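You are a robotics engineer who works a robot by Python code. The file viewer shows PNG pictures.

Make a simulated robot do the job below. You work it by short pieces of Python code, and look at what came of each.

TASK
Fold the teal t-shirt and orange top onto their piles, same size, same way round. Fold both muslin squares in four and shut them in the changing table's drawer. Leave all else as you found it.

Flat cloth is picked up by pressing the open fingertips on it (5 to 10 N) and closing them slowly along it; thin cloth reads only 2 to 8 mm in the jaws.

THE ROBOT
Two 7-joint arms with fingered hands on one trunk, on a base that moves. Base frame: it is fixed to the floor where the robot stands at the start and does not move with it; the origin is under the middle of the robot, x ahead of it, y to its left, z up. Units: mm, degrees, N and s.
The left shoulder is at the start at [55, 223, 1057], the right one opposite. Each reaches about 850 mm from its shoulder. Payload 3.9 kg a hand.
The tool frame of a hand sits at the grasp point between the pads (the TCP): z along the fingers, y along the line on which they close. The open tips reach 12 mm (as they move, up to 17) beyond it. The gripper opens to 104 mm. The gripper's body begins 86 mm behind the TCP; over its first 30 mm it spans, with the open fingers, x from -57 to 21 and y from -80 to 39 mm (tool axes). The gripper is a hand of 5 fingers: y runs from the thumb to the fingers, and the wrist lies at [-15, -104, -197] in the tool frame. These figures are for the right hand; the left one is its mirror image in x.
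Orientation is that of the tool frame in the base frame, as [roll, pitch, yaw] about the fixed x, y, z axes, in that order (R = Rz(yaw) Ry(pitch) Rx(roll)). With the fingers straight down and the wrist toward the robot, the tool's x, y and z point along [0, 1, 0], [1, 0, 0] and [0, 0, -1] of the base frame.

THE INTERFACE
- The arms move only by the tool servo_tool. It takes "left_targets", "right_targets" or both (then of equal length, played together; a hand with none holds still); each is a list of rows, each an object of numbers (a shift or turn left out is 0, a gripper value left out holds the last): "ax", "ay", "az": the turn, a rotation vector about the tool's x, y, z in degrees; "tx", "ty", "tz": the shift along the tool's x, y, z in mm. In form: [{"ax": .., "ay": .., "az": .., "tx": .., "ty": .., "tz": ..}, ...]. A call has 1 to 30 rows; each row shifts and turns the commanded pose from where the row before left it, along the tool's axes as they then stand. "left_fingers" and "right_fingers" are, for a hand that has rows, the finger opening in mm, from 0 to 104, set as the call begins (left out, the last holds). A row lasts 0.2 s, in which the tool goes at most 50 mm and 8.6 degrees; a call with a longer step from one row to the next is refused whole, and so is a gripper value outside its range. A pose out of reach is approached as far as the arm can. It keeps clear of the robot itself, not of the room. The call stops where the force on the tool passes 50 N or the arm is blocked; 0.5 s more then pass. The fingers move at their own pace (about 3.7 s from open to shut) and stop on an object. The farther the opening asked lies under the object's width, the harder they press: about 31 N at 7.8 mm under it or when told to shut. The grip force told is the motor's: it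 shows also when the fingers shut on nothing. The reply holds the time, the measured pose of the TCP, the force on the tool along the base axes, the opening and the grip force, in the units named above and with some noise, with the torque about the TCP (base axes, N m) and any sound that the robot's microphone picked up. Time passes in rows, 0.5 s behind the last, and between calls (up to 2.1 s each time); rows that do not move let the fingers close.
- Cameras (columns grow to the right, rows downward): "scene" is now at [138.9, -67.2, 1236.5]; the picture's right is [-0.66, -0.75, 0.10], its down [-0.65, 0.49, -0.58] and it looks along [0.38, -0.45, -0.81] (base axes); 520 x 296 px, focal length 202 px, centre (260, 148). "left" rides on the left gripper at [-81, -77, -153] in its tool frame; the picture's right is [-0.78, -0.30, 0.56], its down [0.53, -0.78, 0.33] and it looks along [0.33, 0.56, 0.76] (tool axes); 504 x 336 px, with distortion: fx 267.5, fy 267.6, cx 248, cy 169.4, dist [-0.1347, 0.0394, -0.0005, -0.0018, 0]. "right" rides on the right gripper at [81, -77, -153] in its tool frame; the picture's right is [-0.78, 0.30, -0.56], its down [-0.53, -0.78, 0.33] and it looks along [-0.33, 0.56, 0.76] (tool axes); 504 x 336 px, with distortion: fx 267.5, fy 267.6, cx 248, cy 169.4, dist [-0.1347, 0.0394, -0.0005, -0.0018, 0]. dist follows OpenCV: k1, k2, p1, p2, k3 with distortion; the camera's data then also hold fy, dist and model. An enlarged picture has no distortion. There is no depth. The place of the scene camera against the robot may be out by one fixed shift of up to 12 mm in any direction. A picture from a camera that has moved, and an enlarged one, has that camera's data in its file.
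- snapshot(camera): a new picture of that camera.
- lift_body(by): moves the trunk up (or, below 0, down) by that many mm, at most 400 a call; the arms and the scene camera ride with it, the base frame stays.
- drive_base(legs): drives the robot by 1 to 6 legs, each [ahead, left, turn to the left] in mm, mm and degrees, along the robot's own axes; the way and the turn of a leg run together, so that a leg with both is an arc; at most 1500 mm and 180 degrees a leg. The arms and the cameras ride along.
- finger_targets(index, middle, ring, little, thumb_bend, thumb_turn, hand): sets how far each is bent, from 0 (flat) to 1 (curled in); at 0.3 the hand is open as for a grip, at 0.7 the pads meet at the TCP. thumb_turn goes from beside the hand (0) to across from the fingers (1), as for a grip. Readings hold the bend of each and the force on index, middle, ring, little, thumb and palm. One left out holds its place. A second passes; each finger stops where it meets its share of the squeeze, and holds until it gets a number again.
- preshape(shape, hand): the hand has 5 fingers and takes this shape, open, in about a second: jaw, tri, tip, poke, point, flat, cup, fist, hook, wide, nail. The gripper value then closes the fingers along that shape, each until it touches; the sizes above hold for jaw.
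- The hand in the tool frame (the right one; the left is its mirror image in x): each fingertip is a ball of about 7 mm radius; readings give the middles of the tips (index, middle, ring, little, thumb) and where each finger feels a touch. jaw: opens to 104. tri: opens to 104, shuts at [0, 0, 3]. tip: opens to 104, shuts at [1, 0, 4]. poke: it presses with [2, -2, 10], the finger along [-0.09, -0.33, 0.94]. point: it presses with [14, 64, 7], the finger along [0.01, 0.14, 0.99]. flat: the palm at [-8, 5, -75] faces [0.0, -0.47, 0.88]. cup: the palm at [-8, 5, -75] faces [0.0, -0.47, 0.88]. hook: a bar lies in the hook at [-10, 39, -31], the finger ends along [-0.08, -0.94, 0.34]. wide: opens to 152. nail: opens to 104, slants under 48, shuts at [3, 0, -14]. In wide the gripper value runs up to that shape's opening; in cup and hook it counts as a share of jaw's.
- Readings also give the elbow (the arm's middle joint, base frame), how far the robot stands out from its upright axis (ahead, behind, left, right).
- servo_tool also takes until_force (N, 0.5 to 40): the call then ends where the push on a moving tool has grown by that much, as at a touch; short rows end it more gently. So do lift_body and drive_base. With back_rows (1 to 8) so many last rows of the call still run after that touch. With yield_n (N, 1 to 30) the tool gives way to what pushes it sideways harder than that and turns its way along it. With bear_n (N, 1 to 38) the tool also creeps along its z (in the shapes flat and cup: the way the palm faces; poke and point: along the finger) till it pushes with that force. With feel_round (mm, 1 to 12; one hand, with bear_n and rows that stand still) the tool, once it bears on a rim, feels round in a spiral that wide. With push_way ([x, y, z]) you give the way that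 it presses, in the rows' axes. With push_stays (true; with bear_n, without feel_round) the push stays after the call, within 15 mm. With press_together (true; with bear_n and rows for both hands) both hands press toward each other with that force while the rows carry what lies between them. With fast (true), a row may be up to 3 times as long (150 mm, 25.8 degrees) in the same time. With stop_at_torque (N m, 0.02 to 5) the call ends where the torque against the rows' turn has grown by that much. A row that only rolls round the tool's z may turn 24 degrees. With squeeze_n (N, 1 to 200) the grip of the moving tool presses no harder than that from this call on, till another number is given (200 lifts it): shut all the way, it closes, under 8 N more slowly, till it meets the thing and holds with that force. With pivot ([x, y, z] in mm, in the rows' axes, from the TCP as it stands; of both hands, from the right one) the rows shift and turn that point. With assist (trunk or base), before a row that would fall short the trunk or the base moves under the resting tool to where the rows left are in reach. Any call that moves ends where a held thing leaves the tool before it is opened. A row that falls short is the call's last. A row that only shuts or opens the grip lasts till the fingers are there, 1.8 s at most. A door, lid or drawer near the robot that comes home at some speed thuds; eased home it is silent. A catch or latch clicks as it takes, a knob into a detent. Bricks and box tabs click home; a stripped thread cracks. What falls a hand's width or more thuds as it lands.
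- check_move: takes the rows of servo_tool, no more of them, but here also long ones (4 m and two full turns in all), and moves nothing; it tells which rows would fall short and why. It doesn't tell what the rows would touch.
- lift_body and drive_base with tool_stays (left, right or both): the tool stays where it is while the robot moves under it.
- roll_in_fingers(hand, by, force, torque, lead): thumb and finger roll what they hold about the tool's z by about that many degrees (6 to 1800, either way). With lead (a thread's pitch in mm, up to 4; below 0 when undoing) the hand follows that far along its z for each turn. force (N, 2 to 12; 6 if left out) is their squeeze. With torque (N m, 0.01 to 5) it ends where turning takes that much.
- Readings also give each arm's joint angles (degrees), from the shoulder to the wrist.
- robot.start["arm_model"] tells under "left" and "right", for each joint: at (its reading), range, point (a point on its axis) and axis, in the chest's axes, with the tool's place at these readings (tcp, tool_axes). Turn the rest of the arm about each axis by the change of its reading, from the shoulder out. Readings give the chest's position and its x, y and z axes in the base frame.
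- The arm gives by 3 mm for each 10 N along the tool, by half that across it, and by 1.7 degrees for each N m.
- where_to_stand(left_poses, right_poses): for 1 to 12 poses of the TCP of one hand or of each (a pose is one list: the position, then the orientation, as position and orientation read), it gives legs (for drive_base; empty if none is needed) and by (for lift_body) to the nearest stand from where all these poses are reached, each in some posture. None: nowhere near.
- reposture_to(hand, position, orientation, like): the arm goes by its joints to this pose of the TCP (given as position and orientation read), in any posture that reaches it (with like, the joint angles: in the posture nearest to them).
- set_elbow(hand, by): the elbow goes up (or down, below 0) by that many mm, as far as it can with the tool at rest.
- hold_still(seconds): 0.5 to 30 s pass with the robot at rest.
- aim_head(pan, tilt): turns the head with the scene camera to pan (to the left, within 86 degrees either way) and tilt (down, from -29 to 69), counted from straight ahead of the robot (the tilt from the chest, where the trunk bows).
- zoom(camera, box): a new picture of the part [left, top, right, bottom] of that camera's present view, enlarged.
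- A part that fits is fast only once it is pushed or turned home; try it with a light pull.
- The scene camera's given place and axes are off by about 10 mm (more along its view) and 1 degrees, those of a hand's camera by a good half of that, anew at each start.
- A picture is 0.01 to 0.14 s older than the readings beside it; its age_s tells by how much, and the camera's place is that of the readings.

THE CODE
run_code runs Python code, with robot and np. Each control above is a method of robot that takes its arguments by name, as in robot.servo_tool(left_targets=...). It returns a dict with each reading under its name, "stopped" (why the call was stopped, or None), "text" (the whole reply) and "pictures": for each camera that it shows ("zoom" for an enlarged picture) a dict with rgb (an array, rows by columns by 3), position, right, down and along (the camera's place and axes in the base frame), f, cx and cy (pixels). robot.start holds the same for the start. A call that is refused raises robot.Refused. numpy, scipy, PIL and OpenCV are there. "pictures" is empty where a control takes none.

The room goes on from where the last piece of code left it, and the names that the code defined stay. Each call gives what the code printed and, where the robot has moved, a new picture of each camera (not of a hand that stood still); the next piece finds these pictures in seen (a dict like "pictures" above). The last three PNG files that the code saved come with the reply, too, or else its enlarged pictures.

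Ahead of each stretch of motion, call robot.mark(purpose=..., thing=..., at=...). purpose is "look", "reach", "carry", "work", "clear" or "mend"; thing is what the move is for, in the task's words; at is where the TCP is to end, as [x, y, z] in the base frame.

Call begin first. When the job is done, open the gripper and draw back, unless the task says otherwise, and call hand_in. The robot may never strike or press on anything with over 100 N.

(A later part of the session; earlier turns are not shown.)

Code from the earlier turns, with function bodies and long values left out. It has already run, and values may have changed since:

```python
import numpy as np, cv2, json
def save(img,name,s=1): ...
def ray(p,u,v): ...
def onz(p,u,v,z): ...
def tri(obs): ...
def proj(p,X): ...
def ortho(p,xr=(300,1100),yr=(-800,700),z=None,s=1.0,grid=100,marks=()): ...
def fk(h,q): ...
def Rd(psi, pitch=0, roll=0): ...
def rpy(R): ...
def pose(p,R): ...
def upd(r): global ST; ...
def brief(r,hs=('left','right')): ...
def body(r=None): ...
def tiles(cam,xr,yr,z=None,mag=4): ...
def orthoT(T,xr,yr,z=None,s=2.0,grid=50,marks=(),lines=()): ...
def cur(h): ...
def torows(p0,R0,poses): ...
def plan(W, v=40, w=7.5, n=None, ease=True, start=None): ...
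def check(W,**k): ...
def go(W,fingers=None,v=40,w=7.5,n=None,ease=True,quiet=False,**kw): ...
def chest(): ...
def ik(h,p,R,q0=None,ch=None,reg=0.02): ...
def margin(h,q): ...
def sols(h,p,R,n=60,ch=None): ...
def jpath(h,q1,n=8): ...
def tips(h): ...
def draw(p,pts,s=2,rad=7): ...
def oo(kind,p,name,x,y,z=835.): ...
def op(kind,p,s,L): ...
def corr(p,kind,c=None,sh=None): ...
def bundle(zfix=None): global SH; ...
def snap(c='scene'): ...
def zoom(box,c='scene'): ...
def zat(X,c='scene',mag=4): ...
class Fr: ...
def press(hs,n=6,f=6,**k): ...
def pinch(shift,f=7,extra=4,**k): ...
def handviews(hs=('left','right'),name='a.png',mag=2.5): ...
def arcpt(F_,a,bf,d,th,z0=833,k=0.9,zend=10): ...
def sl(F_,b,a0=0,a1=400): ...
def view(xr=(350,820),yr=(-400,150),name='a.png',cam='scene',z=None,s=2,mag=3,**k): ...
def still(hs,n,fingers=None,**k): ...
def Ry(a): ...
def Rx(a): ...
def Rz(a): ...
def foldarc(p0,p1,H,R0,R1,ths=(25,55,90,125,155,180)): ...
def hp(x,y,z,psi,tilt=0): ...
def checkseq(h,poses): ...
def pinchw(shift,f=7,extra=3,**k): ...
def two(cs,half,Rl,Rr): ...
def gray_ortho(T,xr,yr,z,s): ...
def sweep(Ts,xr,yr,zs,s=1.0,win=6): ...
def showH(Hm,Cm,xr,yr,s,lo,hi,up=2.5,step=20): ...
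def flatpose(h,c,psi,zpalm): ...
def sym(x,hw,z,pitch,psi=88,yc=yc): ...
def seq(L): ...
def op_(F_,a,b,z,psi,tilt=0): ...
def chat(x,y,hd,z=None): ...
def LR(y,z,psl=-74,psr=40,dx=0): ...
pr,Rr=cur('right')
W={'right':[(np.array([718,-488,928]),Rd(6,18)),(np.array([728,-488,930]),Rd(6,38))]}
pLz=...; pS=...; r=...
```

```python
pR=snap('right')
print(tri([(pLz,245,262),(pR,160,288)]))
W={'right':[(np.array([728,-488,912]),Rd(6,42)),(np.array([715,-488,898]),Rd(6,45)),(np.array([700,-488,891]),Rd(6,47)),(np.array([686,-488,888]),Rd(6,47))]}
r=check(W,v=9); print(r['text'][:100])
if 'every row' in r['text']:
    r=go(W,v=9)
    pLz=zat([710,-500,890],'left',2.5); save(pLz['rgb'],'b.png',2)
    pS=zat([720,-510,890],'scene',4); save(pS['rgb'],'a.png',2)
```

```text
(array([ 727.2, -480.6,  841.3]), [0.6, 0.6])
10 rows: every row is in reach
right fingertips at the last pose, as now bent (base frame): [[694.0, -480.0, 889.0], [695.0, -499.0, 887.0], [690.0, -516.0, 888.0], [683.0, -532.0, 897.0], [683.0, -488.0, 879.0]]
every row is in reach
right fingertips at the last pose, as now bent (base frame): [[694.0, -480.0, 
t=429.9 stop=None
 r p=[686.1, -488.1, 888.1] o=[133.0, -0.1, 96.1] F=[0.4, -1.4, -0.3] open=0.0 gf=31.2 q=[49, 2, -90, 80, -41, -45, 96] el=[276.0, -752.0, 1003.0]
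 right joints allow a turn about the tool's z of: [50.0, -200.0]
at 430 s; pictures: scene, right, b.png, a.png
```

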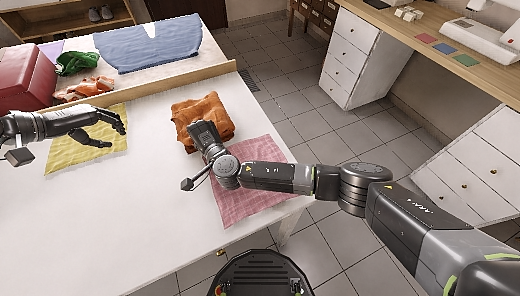

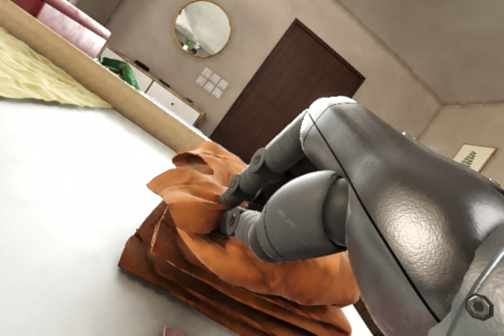

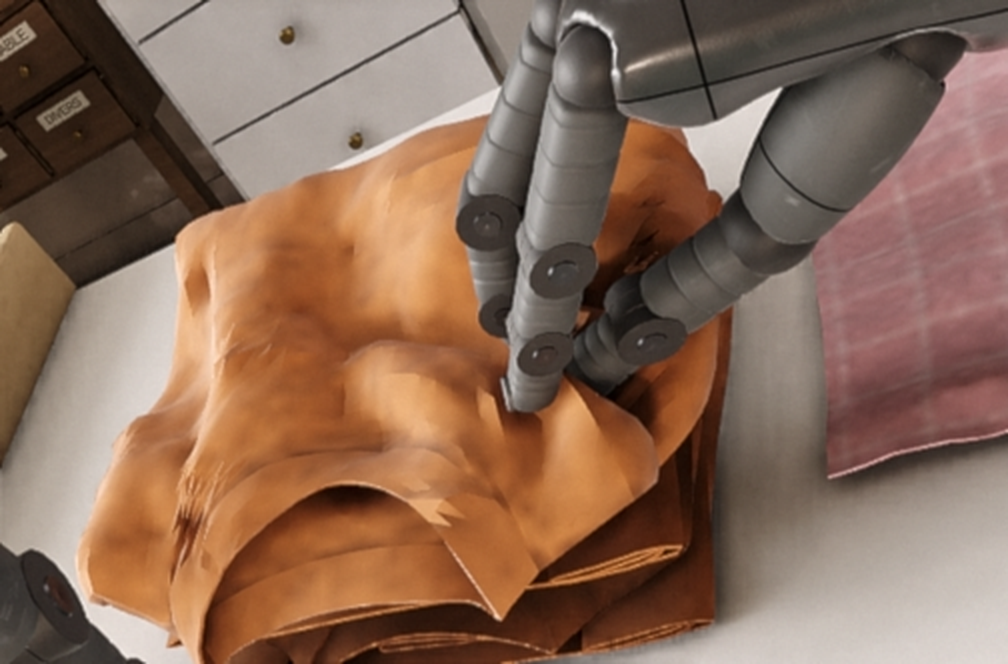

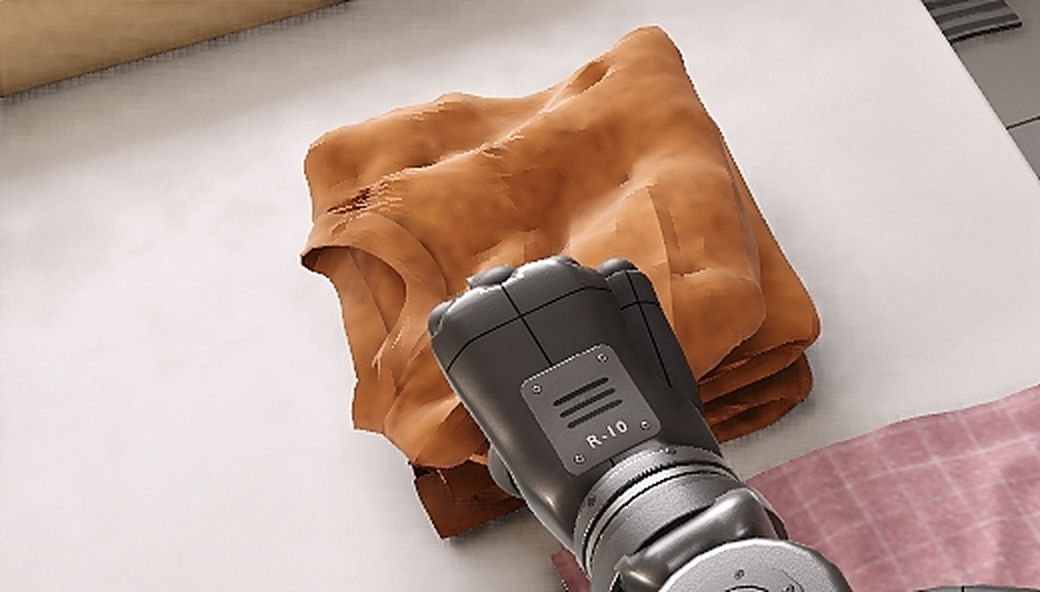

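```python
W={'right':[(np.array([679,-488,883]),Rd(6,47))]}
r=go(W,v=6,quiet=True)
r=still(['right'],4,{'right':22})
robot.mark(purpose='clear',thing='orange top',at=[610,-510,950])
W={'right':[(np.array([655,-490,893]),Rd(6,47)),(np.array([625,-500,925]),Rd(8,45)),(np.array([600,-520,960]),Rd(12,42))]}
r=check(W,v=18); print(r['text'][:100])
if 'every row' in r['text']:
    r=go(W,v=18)
    pLz=zat([740,-520,880],'left',2.5); save(pLz['rgb'],'b.png',2)
    pS=zat([740,-520,880],'scene',4); save(pS['rgb'],'a.png',2)
    view((600,880),(-680,-380),name='c.png',cam='left',z=885,s=2.5,mag=2.3)
```

```text
8 rows: every row is in reach
right fingertips at the last pose, as now bent (base frame): [[614.0, -511.0, 969.0], [618.0, -527.0, 969.0], [619.0, -543.0, 972.0], [615.0, -560.0, 982.0], [588.0, -522.0, 944.0]]
every row is in reach
right fingertips at the last pose, as now bent (base frame): [[614.0, -511.0, 
t=437.2 stop=None
 r p=[599.6, -519.3, 960.3] o=[138.1, 0.4, 101.9] F=[-0.2, -1.3, -0.4] open=22.8 gf=0.0 q=[57, 19, -91, 111, -20, -53, 81] el=[249.0, -843.0, 1047.0]
 right joints allow a turn about the tool's z of: [80.0, -180.0]
at 437 s; pictures: scene, right, b.png, a.png, c.png
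```

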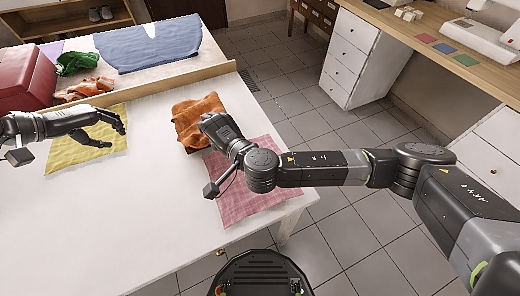

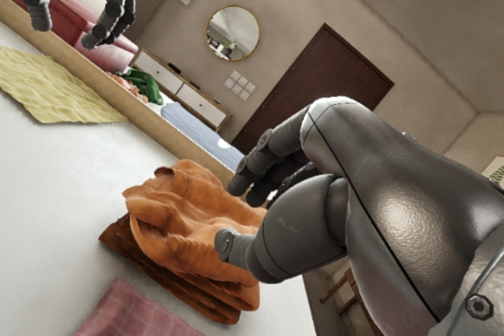

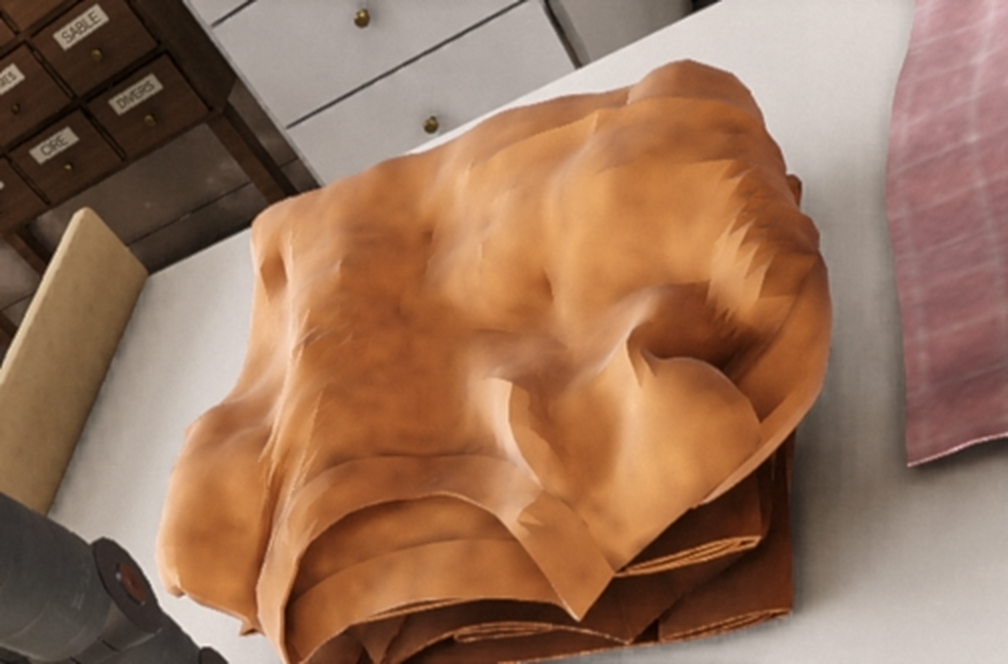

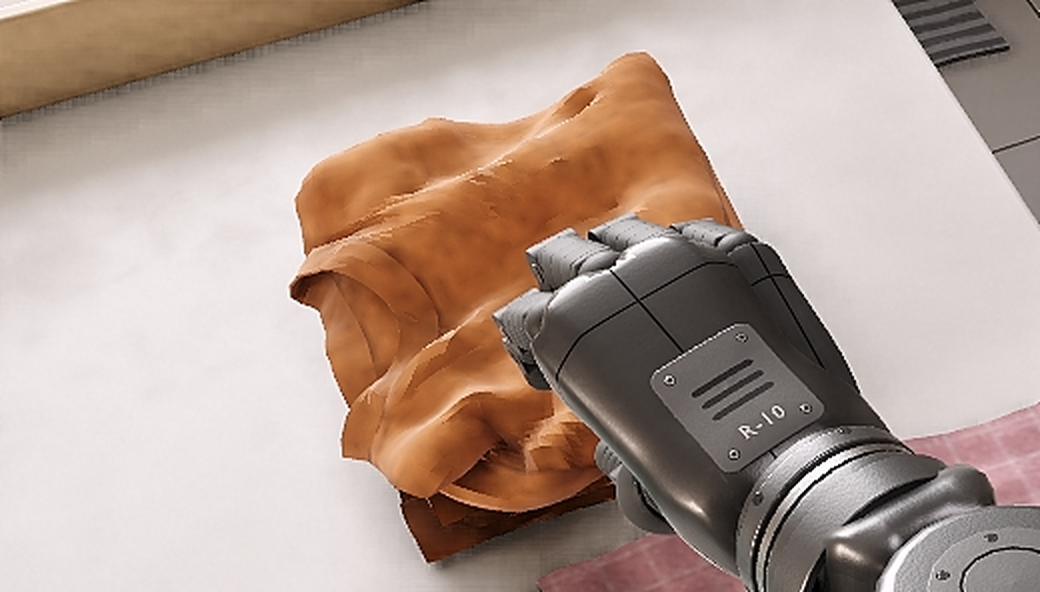

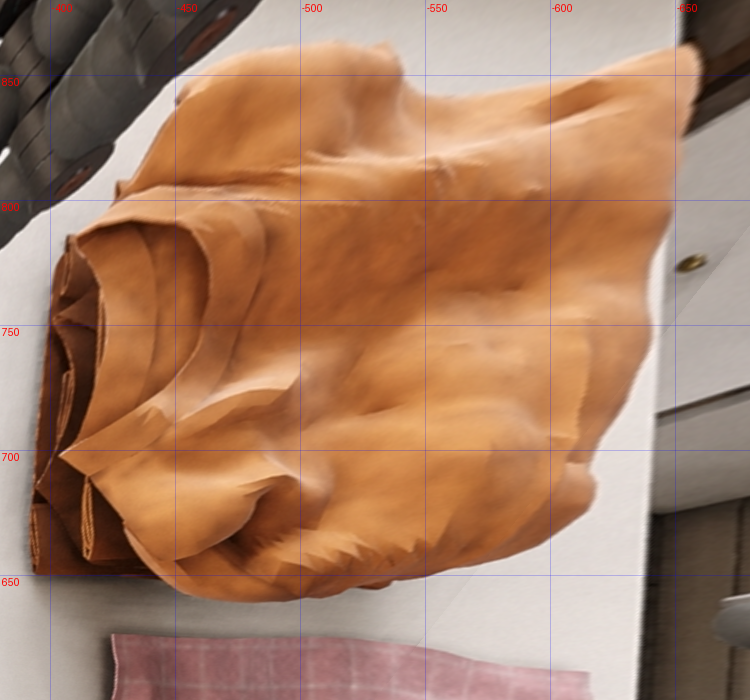

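```python
pRz=zat([730,-510,880],'right',2.6); save(pRz['rgb'],'c.png',2)
pLz=zat([740,-520,880],'left',2.5); save(pLz['rgb'],'b.png',2)
pS=zat([740,-520,880],'scene',4); save(pS['rgb'],'a.png',2)
def hull3(masks):
    pass
import cv2
def omask(p):
    a=p['rgb'].astype(float); r_,g_,b_=a[...,0],a[...,1],a[...,2]
    return (r_>1.25*g_)&(g_>1.2*b_)&(r_>50)
print(pLz['rgb'].shape)
for n,obs in [('far fold corner',[(pS,322,27),(pLz,131,106)]),('near collar tip',[(pS,172,227),(pLz,289,309)]),('far collar tip',[(pS,146,146),(pLz,143,332)]),('shoulder tip',[(pS,214,249),(pLz,380,222)])]:
    print(n,tri(obs))
```

```text
(332, 504, 3)
far fold corner (array([ 830.7, -616.2,  906.2]), [0.4, 0.4])
near collar tip (array([ 713.8, -428.2,  856. ]), [0.4, 0.4])
far collar tip (array([ 809.9, -432.2,  860.8]), [0.4, 0.4])
shoulder tip (array([ 659.9, -453.8,  874.3]), [0.3, 0.3])
at 437 s; pictures: c.png, b.png, a.png
```

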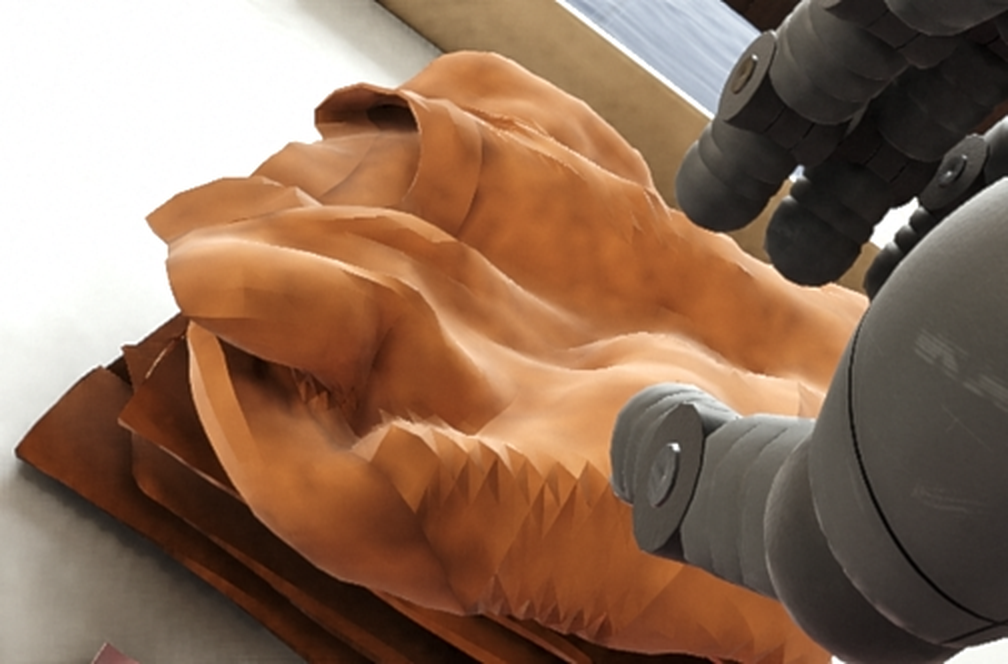

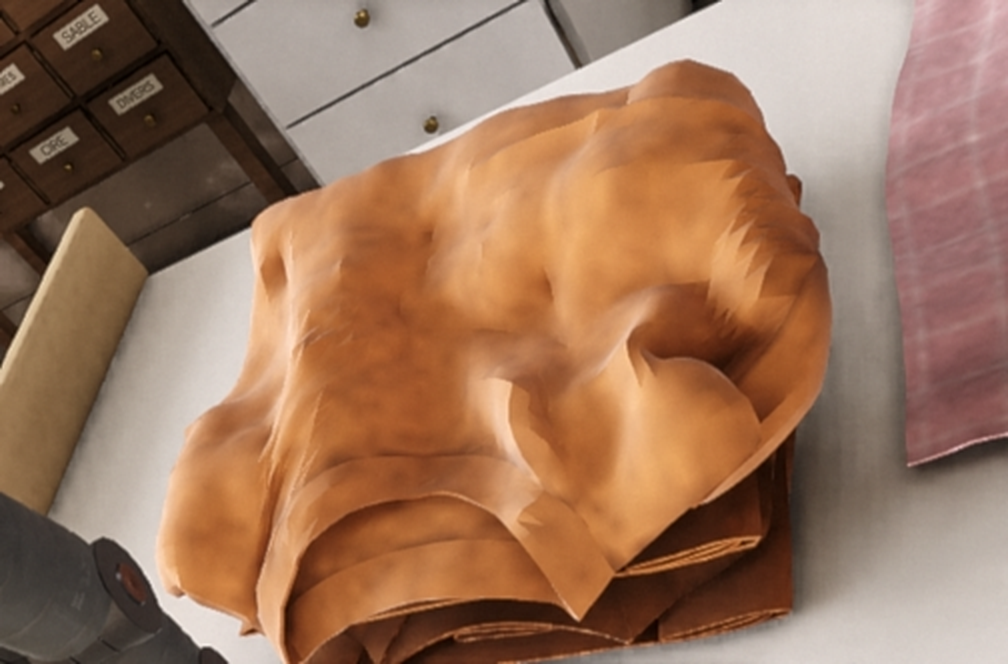

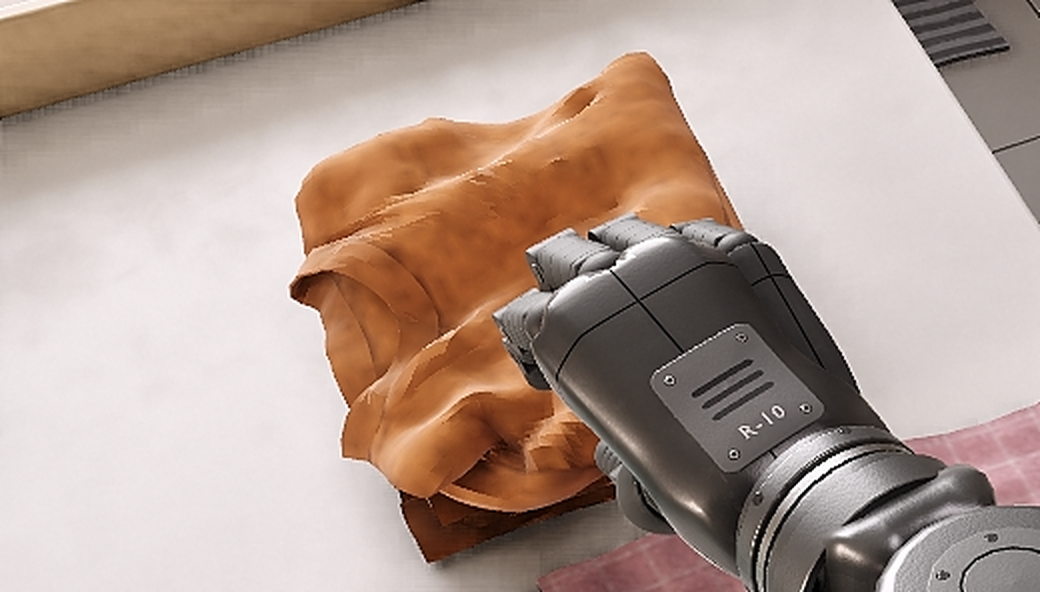

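```python
p,R=flatpose('right',(750,-490),10,900)
print(p,rpy(R))
print('palm',p+R@np.array([-8,5,-75]),'tip',p+R@np.array([0,106,-19]),'wrist',p+R@np.array([-15,-104,-197]))
seqs=[flatpose('right',(735,-495),10,950),flatpose('right',(745,-495),10,895),flatpose('right',(745,-540),10,935),flatpose('right',(748,-575),10,898)]
r=check({'right':seqs},v=25); print(r['text'][:400])
```

```text
[ 737.5471998  -476.96436548  833.        ] [152.0, 0.0, 100.0]
palm [ 708.60861079 -490.1904324   901.56842728] tip [ 820.93331965 -462.26114274  899.53998992] wrist [ 558.63959517 -523.74200241  958.11563326]
16 rows: every row is in reach
right fingertips at the last pose, as now bent (base frame): [[753.0, -553.0, 835.0], [756.0, -570.0, 835.0], [756.0, -586.0, 839.0], [755.0, -602.0, 850.0], [720.0, -564.0, 818.0]]
every row is in reach
right fingertips at the last pose, as now bent (base frame): [[753.0, -553.0, 835.0], [756.0, -570.0, 835.0], [756.0, -586.0, 839.0], [755.0, -602.0, 850.0], [720.0, -564.0, 818.0]]
at 437 s; pictures: scene
```

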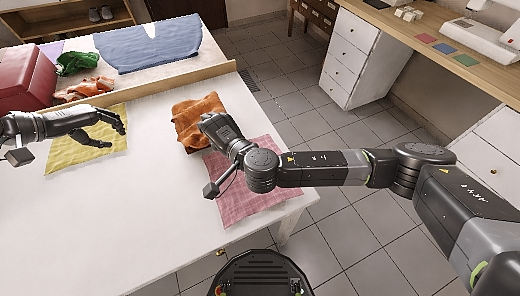

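```python
robot.mark(purpose='work',thing='orange top',at=[738,-480,830])
r=robot.preshape(shape='flat',hand='right'); upd(r)
print(r['right_fingertips'])
r=go({'right':[flatpose('right',(690,-505),8,985),flatpose('right',(742,-492),5,935)]},v=35,quiet=True)
r=go({'right':[flatpose('right',(750,-492),5,872)]},v=6,until_force=12)
pLz=zat([740,-520,880],'left',2.5); save(pLz['rgb'],'b.png',2)
```

```text
[[11.4, 91.4, -19.3], [-10.9, 99.4, -12.6], [-31.6, 92.1, -18.1], [-55.6, 70.3, -30.3], [46.6, 54.4, -46.2]]
t=443.3 stop=None
 r p=[737.9, -478.3, 805.3] o=[151.7, 0.1, 95.1] F=[-0.1, -1.0, 2.6] open=96.0 gf=0.1 q=[54, -13, -91, 50, -14, -33, 84] el=[321.0, -680.0, 1030.0]
 right joints allow a turn about the tool's z of: [10.0, -60.0]
at 443 s; pictures: scene, right, b.png
```

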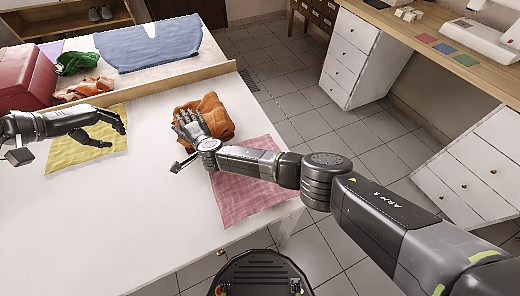

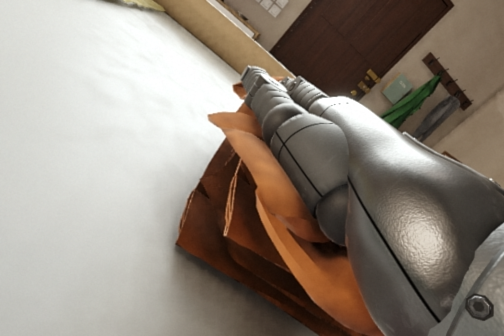

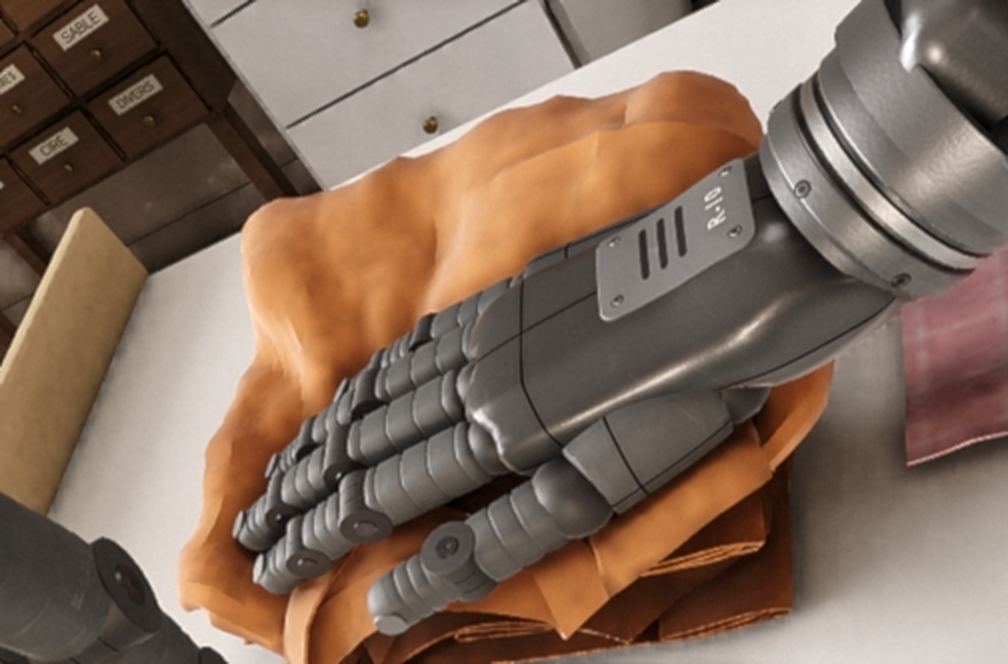

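```python
r=go({'right':[flatpose('right',(752,-492),5,858)]},v=5,until_force=8)
r=go({'right':[flatpose('right',(750,-495),5,905),flatpose('right',(748,-535),4,935),flatpose('right',(750,-572),3,920)]},v=25,quiet=True)
r=go({'right':[flatpose('right',(754,-575),3,868)]},v=6,until_force=10)
W={'right':[flatpose('right',(750,-575),3,925),flatpose('right',(660,-545),4,945),flatpose('right',(560,-505),5,925),flatpose('right',(545,-500),5,895)]}
r=check(W,v=30); print(r['text'][:100])
if 'every row' in r['text']:
    r=go(W,v=30)
    pLz=zat([730,-520,880],'left',2.3); save(pLz['rgb'],'b.png',2)
    pS=zat([740,-520,880],'scene',4); save(pS['rgb'],'a.png',2)
    pRz=zat([730,-510,880],'right',2.6); save(pRz['rgb'],'c.png',2)
```

```text
t=446.8 stop=None
 r p=[741.3, -476.7, 794.6] o=[151.8, 0.2, 94.7] F=[-1.4, -0.7, 8.0] open=96.0 gf=0.1 q=[52, -15, -90, 44, -17, -30, 85] el=[321.0, -666.0, 1027.0]
 right joints allow a turn about the tool's z of: [10.0, -50.0]
t=451.7 stop=None
 r p=[743.4, -560.1, 805.8] o=[151.6, 0.1, 92.9] F=[-0.7, -1.0, 7.1] open=0.0 gf=0.0 q=[55, -4, -88, 53, -13, -29, 82] el=[310.0, -729.0, 1030.0]
 right joints allow a turn about the tool's z of: [40.0, -70.0]
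12 rows: every row is in reach
right fingertips at the last pose, as now bent (base frame): [[606.0, -468.0, 892.0], [618.0, -490.0, 892.0], [611.0, -513.0, 892.0], [588.0, -537.0, 892.0], [558.0, -445.0, 893.0]]
every row is in reach
right fingertips at the last pose, as now bent (base frame): [[606.0, -468.0, 
t=454.7 stop=None
 r p=[533.0, -486.1, 824.6] o=[152.2, -0.4, 95.1] F=[0.0, -1.0, 0.0] open=0.0 gf=0.0 q=[47, 13, -100, 105, -22, -65, 84] el=[235.0, -797.0, 993.0]
 right joints allow a turn about the tool's z of: [60.0, -140.0]
at 455 s; pictures: scene, right, b.png, a.png, c.png
```

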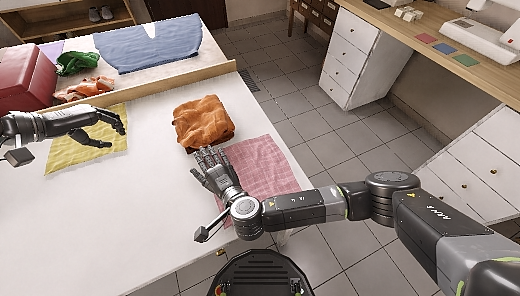

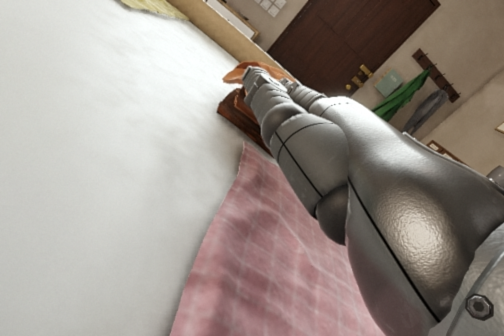

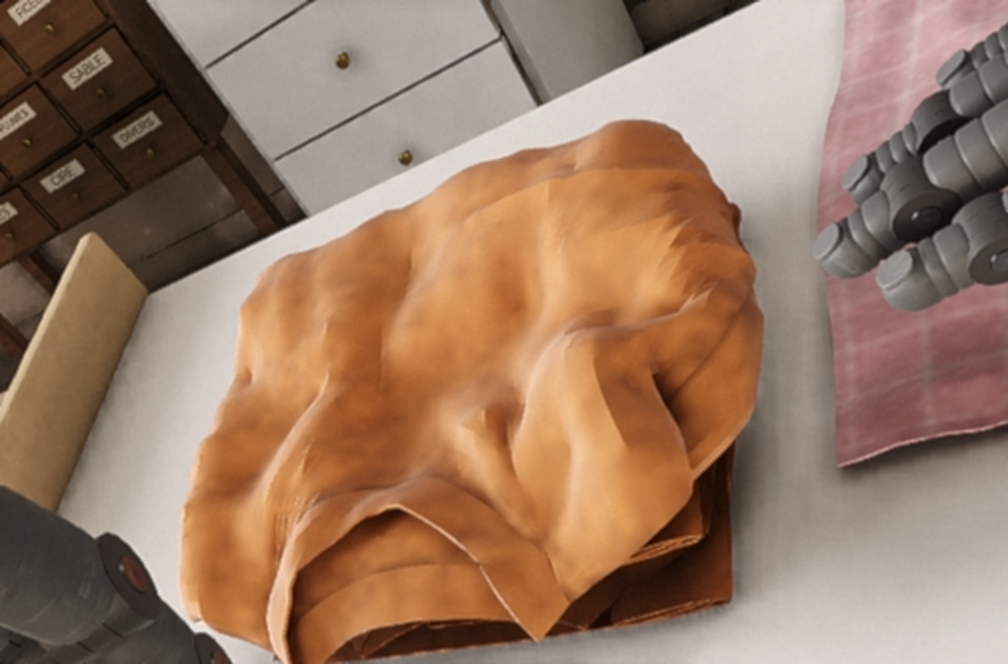

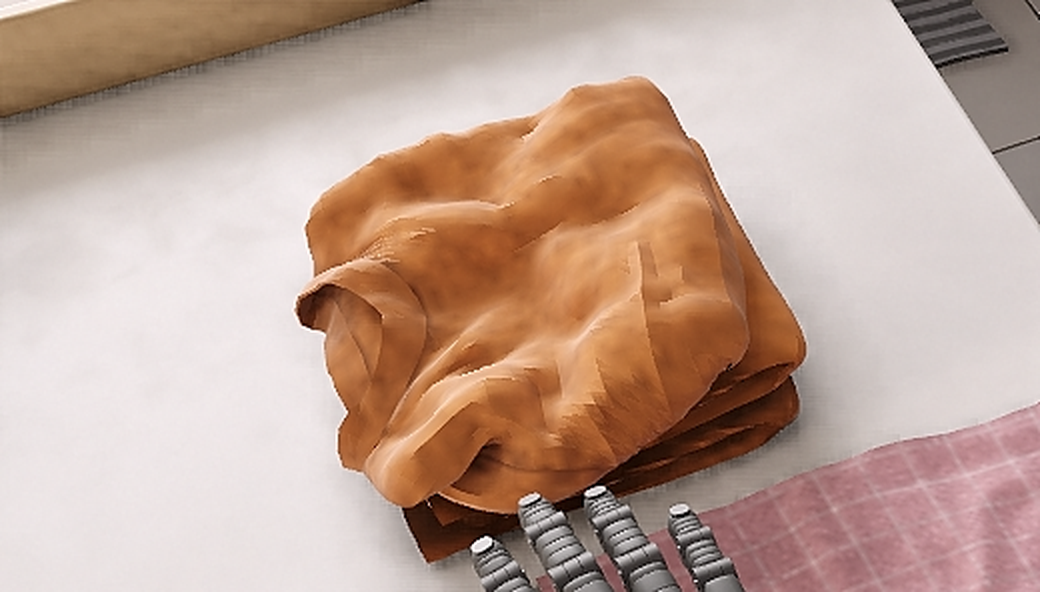

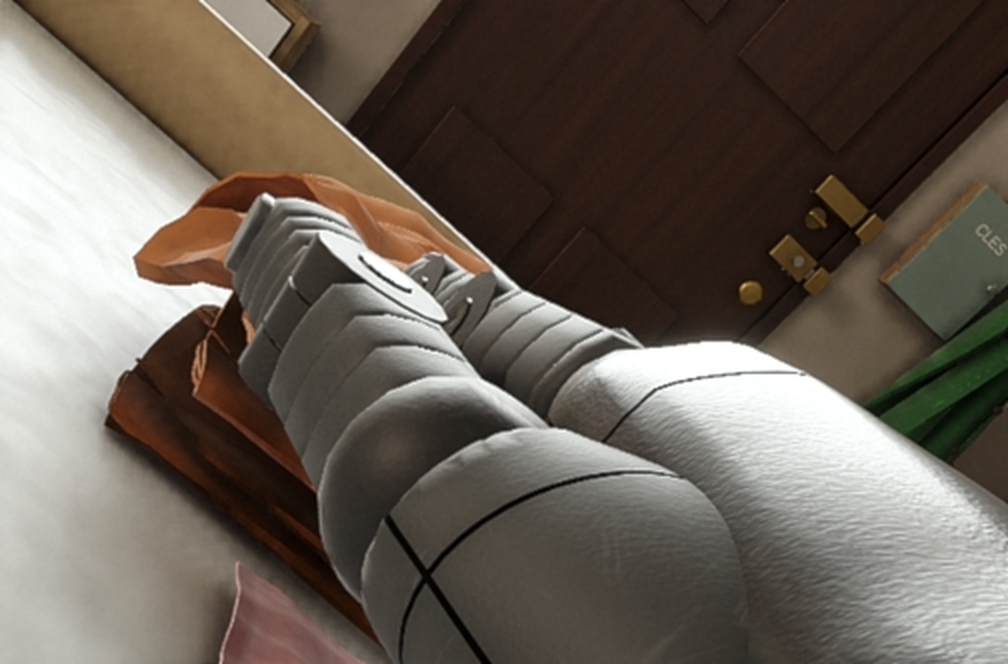

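```python
for n,obs in [('lip start',[(pS,220,245),(pLz,347,239)]),('shoulder tip',[(pS,205,252),(pLz,346,245)]),('pit',[(pS,245,226),(pLz,328,189)]),('lip mid',[(pS,258,256),(pLz,377,208)]),('lip mid2',[(pS,305,235),(pLz,381,160)]),('collar top',[(pS,197,146),(pLz,200,251)]),('hem corner',[(pS,222,262),(pLz,349,270)])]:
    print(n,tri(obs))
```

```text
lip start (array([ 668.9, -457.9,  861.9]), [2.6, 2.6])
shoulder tip (array([ 665.5, -446.3,  867.8]), [0.5, 0.5])
pit (array([ 670.8, -483.2,  875.8]), [1.3, 1.3])
lip mid (array([ 653.3, -482.2,  852.6]), [0.6, 0.6])
lip mid2 (array([ 651.5, -522.6,  853.5]), [3.0, 3.0])
collar top (array([ 761.9, -471.9,  877.1]), [6.7, 6.7])
hem corner (array([ 674. , -453.7,  837.9]), [0.2, 0.2])
at 455 s; pictures: none, as the robot has not moved
```

```python
W={'right':[flatpose('right',(555,-503),5,870),flatpose('right',(572,-503),5,860),flatpose('right',(600,-503),5,865)]}
r=check(W,v=9); print(r['text'][:300])
if 'every row' in r['text']:
    r=go(W,v=9)
    pLz=zat([730,-520,880],'left',2.3); save(pLz['rgb'],'b.png',2)
```

```text
10 rows: every row is in reach
right fingertips at the last pose, as now bent (base frame): [[662.0, -471.0, 867.0], [674.0, -493.0, 865.0], [666.0, -515.0, 865.0], [643.0, -539.0, 866.0], [614.0, -447.0, 866.0]]
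every row is in reach
right fingertips at the last pose, as now bent (base frame): [[662.0, -471.0, 867.0], [674.0, -493.0, 865.0], [666.0, -515.0, 865.0], [643.0, -539.0, 866.0], [614.0, -447.0, 866.0]]
t=457.2 stop=None
 r p=[588.6, -488.7, 797.9] o=[151.9, 0.0, 95.1] F=[-0.5, -1.0, -0.5] open=0.0 gf=0.0 q=[48, 8, -98, 91, -21, -56, 86] el=[254.0, -775.0, 995.0]
 right joints allow a turn about the tool's z of: [60.0, -190.0]
at 457 s; pictures: scene, right, b.png
```

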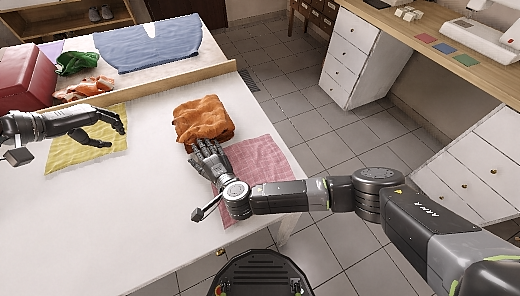

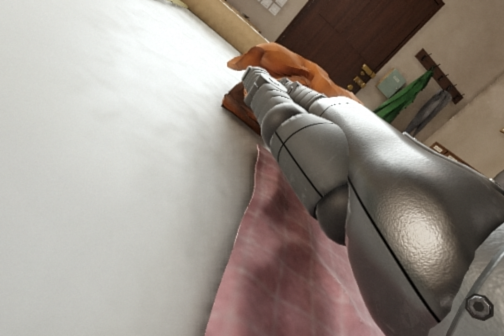

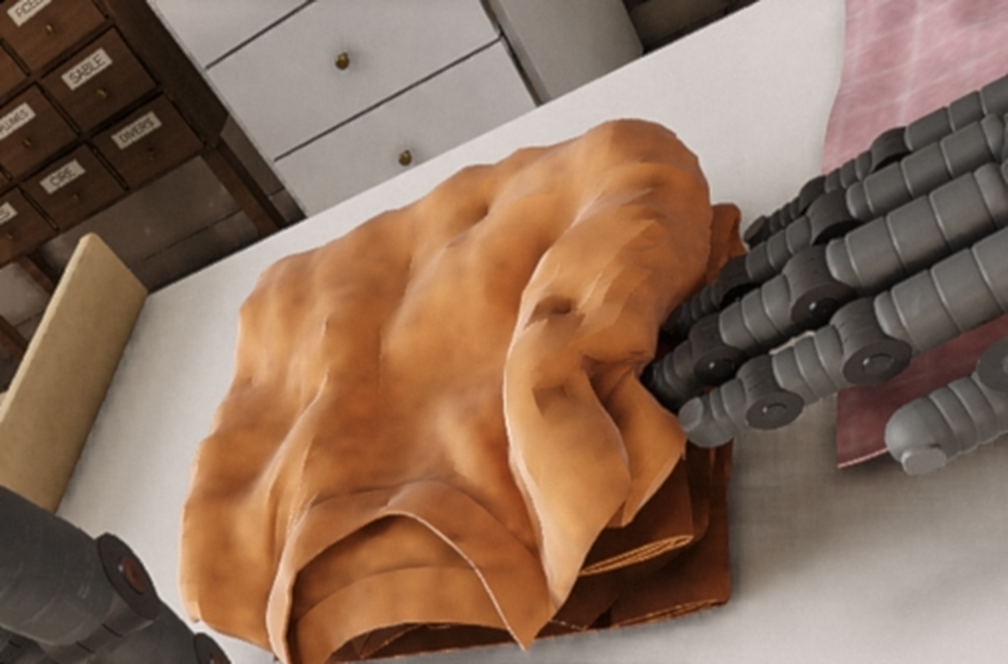

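```python
robot.mark(purpose='clear',thing='orange top',at=[500,-620,930])
W={'right':[flatpose('right',(570,-503),5,870),flatpose('right',(530,-540),3,920),flatpose('right',(505,-620),-2,985)]}
r=check(W,v=30); print(r['text'][:100])
if 'every row' in r['text']:
    r=go(W,v=30)
    pLz=zat([730,-520,880],'left',2.3); save(pLz['rgb'],'b.png',2)
    pS=zat([740,-520,880],'scene',4); save(pS['rgb'],'a.png',2)
    view((600,880),(-680,-380),name='c.png',cam='scene',z=875,s=2.5,mag=5)
```

```text
9 rows: every row is in reach
right fingertips at the last pose, as now bent (base frame): [[570.0, -595.0, 987.0], [580.0, -619.0, 985.0], [569.0, -640.0, 985.0], [543.0, -661.0, 987.0], [526.0, -565.0, 987.0]]
every row is in reach
right fingertips at the last pose, as now bent (base frame): [[570.0, -595.0, 
t=459.8 stop=None
 r p=[495.9, -604.7, 918.8] o=[151.9, 0.2, 87.8] F=[-0.4, -1.1, -0.2] open=0.0 gf=0.1 q=[54, 32, -94, 129, -12, -74, 80] el=[186.0, -890.0, 1049.0]
 right joints allow a turn about the tool's z of: [80.0, -190.0]
at 460 s; pictures: scene, right, b.png, a.png, c.png
```

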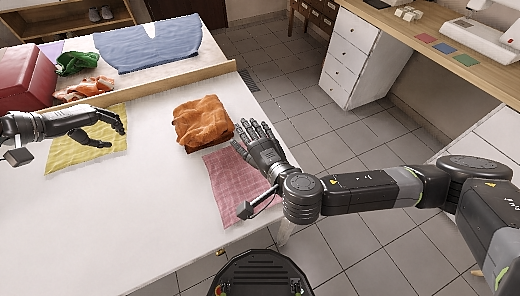

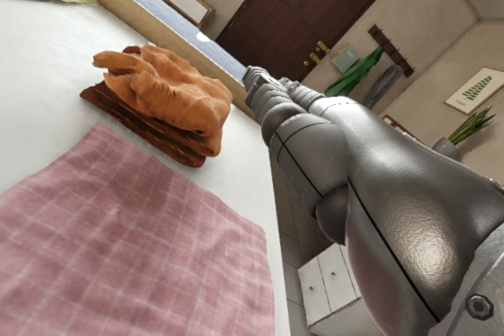

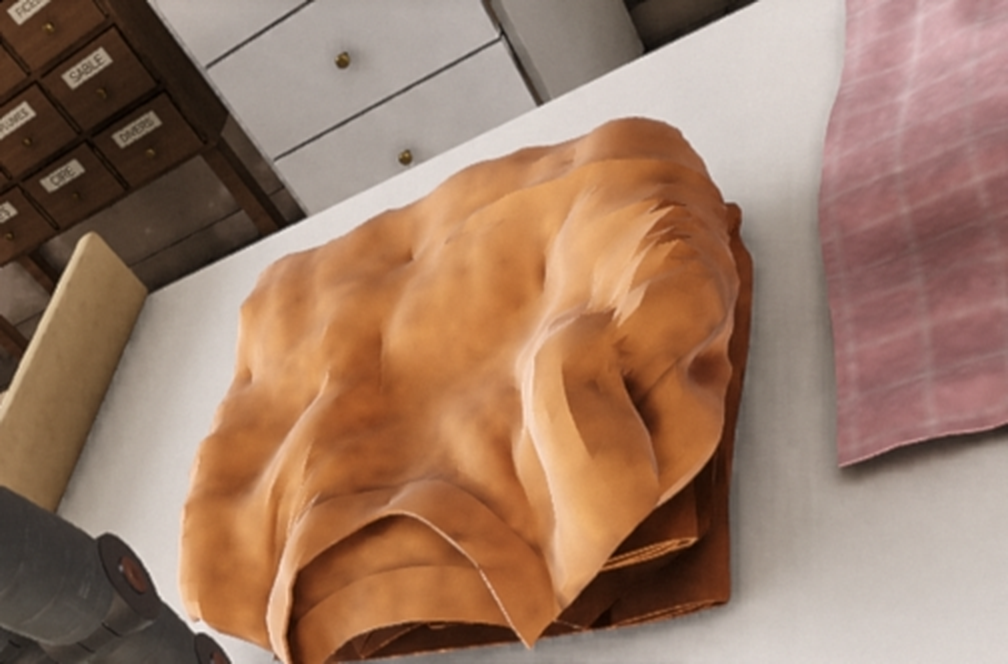

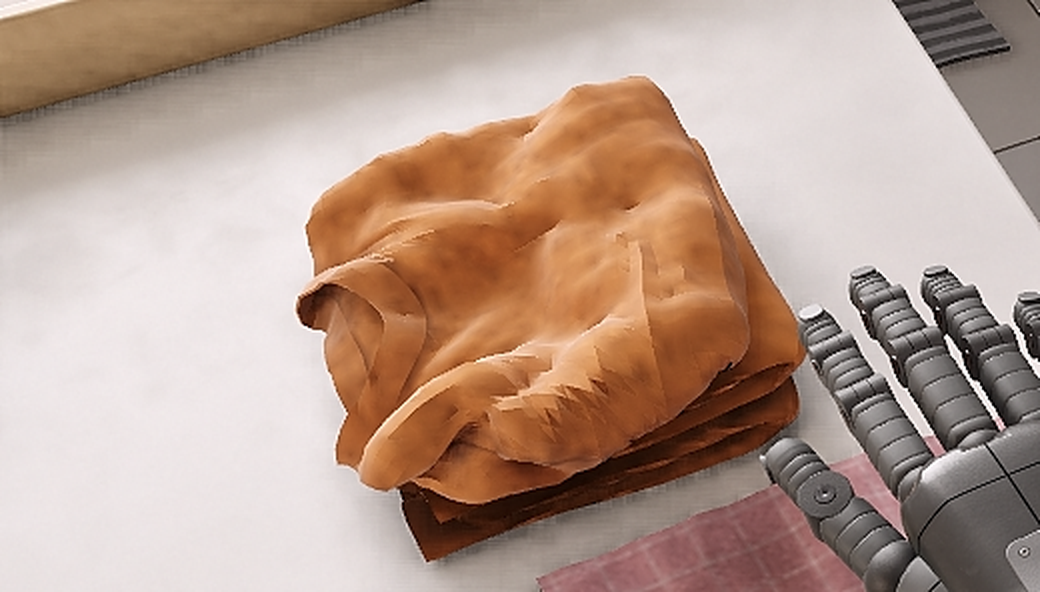

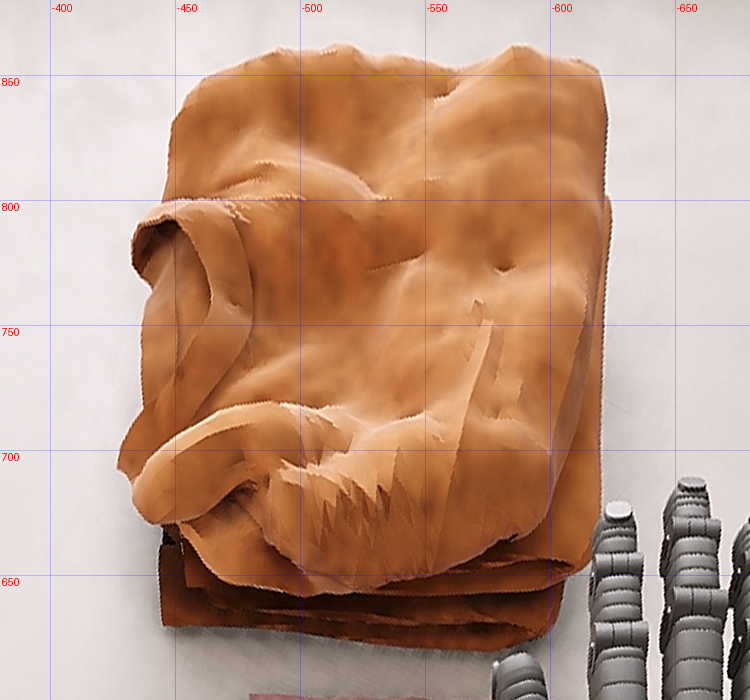

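```python
pRz=zat([740,-530,870],'right',2.6); save(pRz['rgb'],'c.png',2)
pLz=zat([740,-510,870],'left',2.0)
def projv(p,X):
    d=X-np.array(p['position']); z=d@np.array(p['along']); 
    return p['cx']+p['f']*(d@np.array(p['right']))/z, p['cy']+p.get('fy',p['f'])*(d@np.array(p['down']))/z
def hull(pics,maskf,xr,yr,zr,s=3):
    g=np.stack(np.meshgrid(np.arange(*xr,s),np.arange(*yr,s),np.arange(*zr,s),indexing='ij'),-1).astype(float)
    ok=np.ones(g.shape[:3],bool)
    for p in pics:
        m=maskf(p); u,v=projv(p,g.reshape(-1,3)); u=np.round(u).astype(int); v=np.round(v).astype(int)
        ins=(u>=0)&(u<m.shape[1])&(v>=0)&(v<m.shape[0])
        o=np.ones(len(u),bool); o[ins]=m[v[ins],u[ins]]
        ok&=o.reshape(ok.shape)
    return g,ok
def om(p):
    a=p['rgb'].astype(float); r_,g_,b_=a[...,0],a[...,1],a[...,2]
    m=((r_>1.15*g_)&(g_>1.12*b_))|(a.max(-1)<110)
    return cv2.morphologyEx(m.astype(np.uint8),cv2.MORPH_CLOSE,np.ones((7,7)))>0
print(proj(pS,[750,-530,870]),projv(pS,np.array([[750,-530,870.]])))
g,ok=hull([pS,pLz,pRz],om,(620,900),(-680,-400),(840,940))
for k in range(0,ok.shape[2],2):
    P=g[:,:,k][ok[:,:,k]]
    if len(P): print(g[0,0,k,2],P[:,0].min(),P[:,0].max(),P[:,1].min(),P[:,1].max(),len(P)*9)
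```

```text
(array(270.330613), array(144.14146944)) (array([270.330613]), array([144.14146944]))
840.0 656.0 899.0 -680.0 -428.0 45738
846.0 653.0 893.0 -674.0 -425.0 44415
852.0 620.0 887.0 -680.0 -425.0 42633
858.0 620.0 881.0 -680.0 -425.0 40923
864.0 620.0 875.0 -680.0 -428.0 39096
870.0 620.0 866.0 -680.0 -434.0 37845
876.0 620.0 899.0 -680.0 -431.0 36351
882.0 620.0 899.0 -680.0 -425.0 34812
888.0 620.0 899.0 -680.0 -419.0 32958
894.0 620.0 899.0 -680.0 -449.0 30213
900.0 620.0 899.0 -680.0 -443.0 27324
906.0 620.0 899.0 -680.0 -437.0 24705
912.0 620.0 899.0 -680.0 -437.0 22734
918.0 620.0 899.0 -680.0 -434.0 21573
924.0 620.0 899.0 -680.0 -410.0 20871
930.0 620.0 899.0 -680.0 -404.0 18648
936.0 620.0 899.0 -680.0 -401.0 18864
at 460 s; pictures: c.png
```

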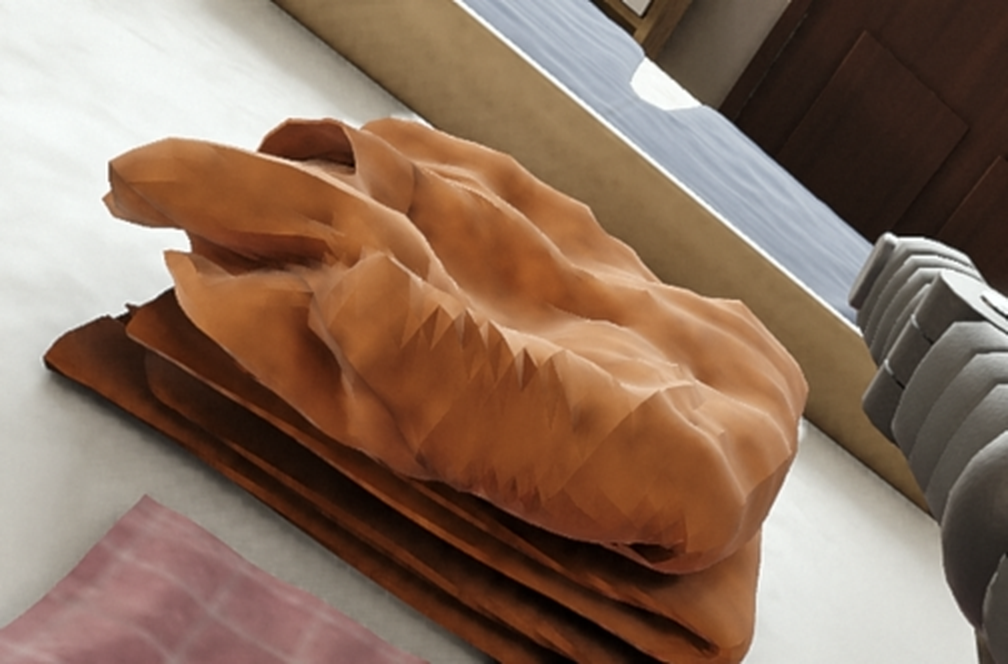

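```python
for n,obs in [('b1',[(pS,288,44),(pRz,369,150)]),('b2',[(pS,220,68),(pRz,292,102)]),('b3',[(pS,190,79),(pRz,255,79)]),('corner',[(pS,322,38),(pRz,403,195)]),('ridge',[(pS,250,200),(pRz,193,127)]),('ridge2',[(pS,318,120),(pRz,345,190)]),('near fold',[(pS,365,182),(pRz,335,276)]),('collar tip',[(pS,169,230),(pRz,54,103)])]:
    print(n,tri(obs))
```

```text
b1 (array([ 831.4, -580.5,  899.2]), [1.5, 1.5])
b2 (array([ 842.1, -518.3,  889.5]), [0.1, 0.1])
b3 (array([ 846.2, -490.1,  885.3]), [0.2, 0.2])
corner (array([ 840. , -617.9,  885.7]), [2.1, 2.1])
ridge (array([ 676.1, -493.1,  894.1]), [1.2, 1.2])
ridge2 (array([ 731.3, -571.8,  895.8]), [0.9, 0.9])
near fold (array([ 665.2, -585.3,  876. ]), [0.1, 0.1])
collar tip (array([ 726.6, -423.4,  840.1]), [0.0, 0.0])
at 460 s; pictures: none, as the robot has not moved
```

```python
p=snap('scene')
print([np.round(onz(p,u,v,0)) for u,v in [(410,185),(347,108),(320,88),(480,215)]])
robot.mark(purpose='look',thing='floor behind the robot',at=[496,-605,919])
r=robot.aim_head(pan=-85,tilt=35); upd(r)
p=snap('scene'); save(p['rgb'],'a.png',2)
```

```text
[array([  260., -1749.,     0.]), array([ 1097., -1892.,     0.]), array([ 1460., -1848.,     0.]), array([ -113., -1978.,     0.])]
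at 462 s; pictures: scene, a.png
```

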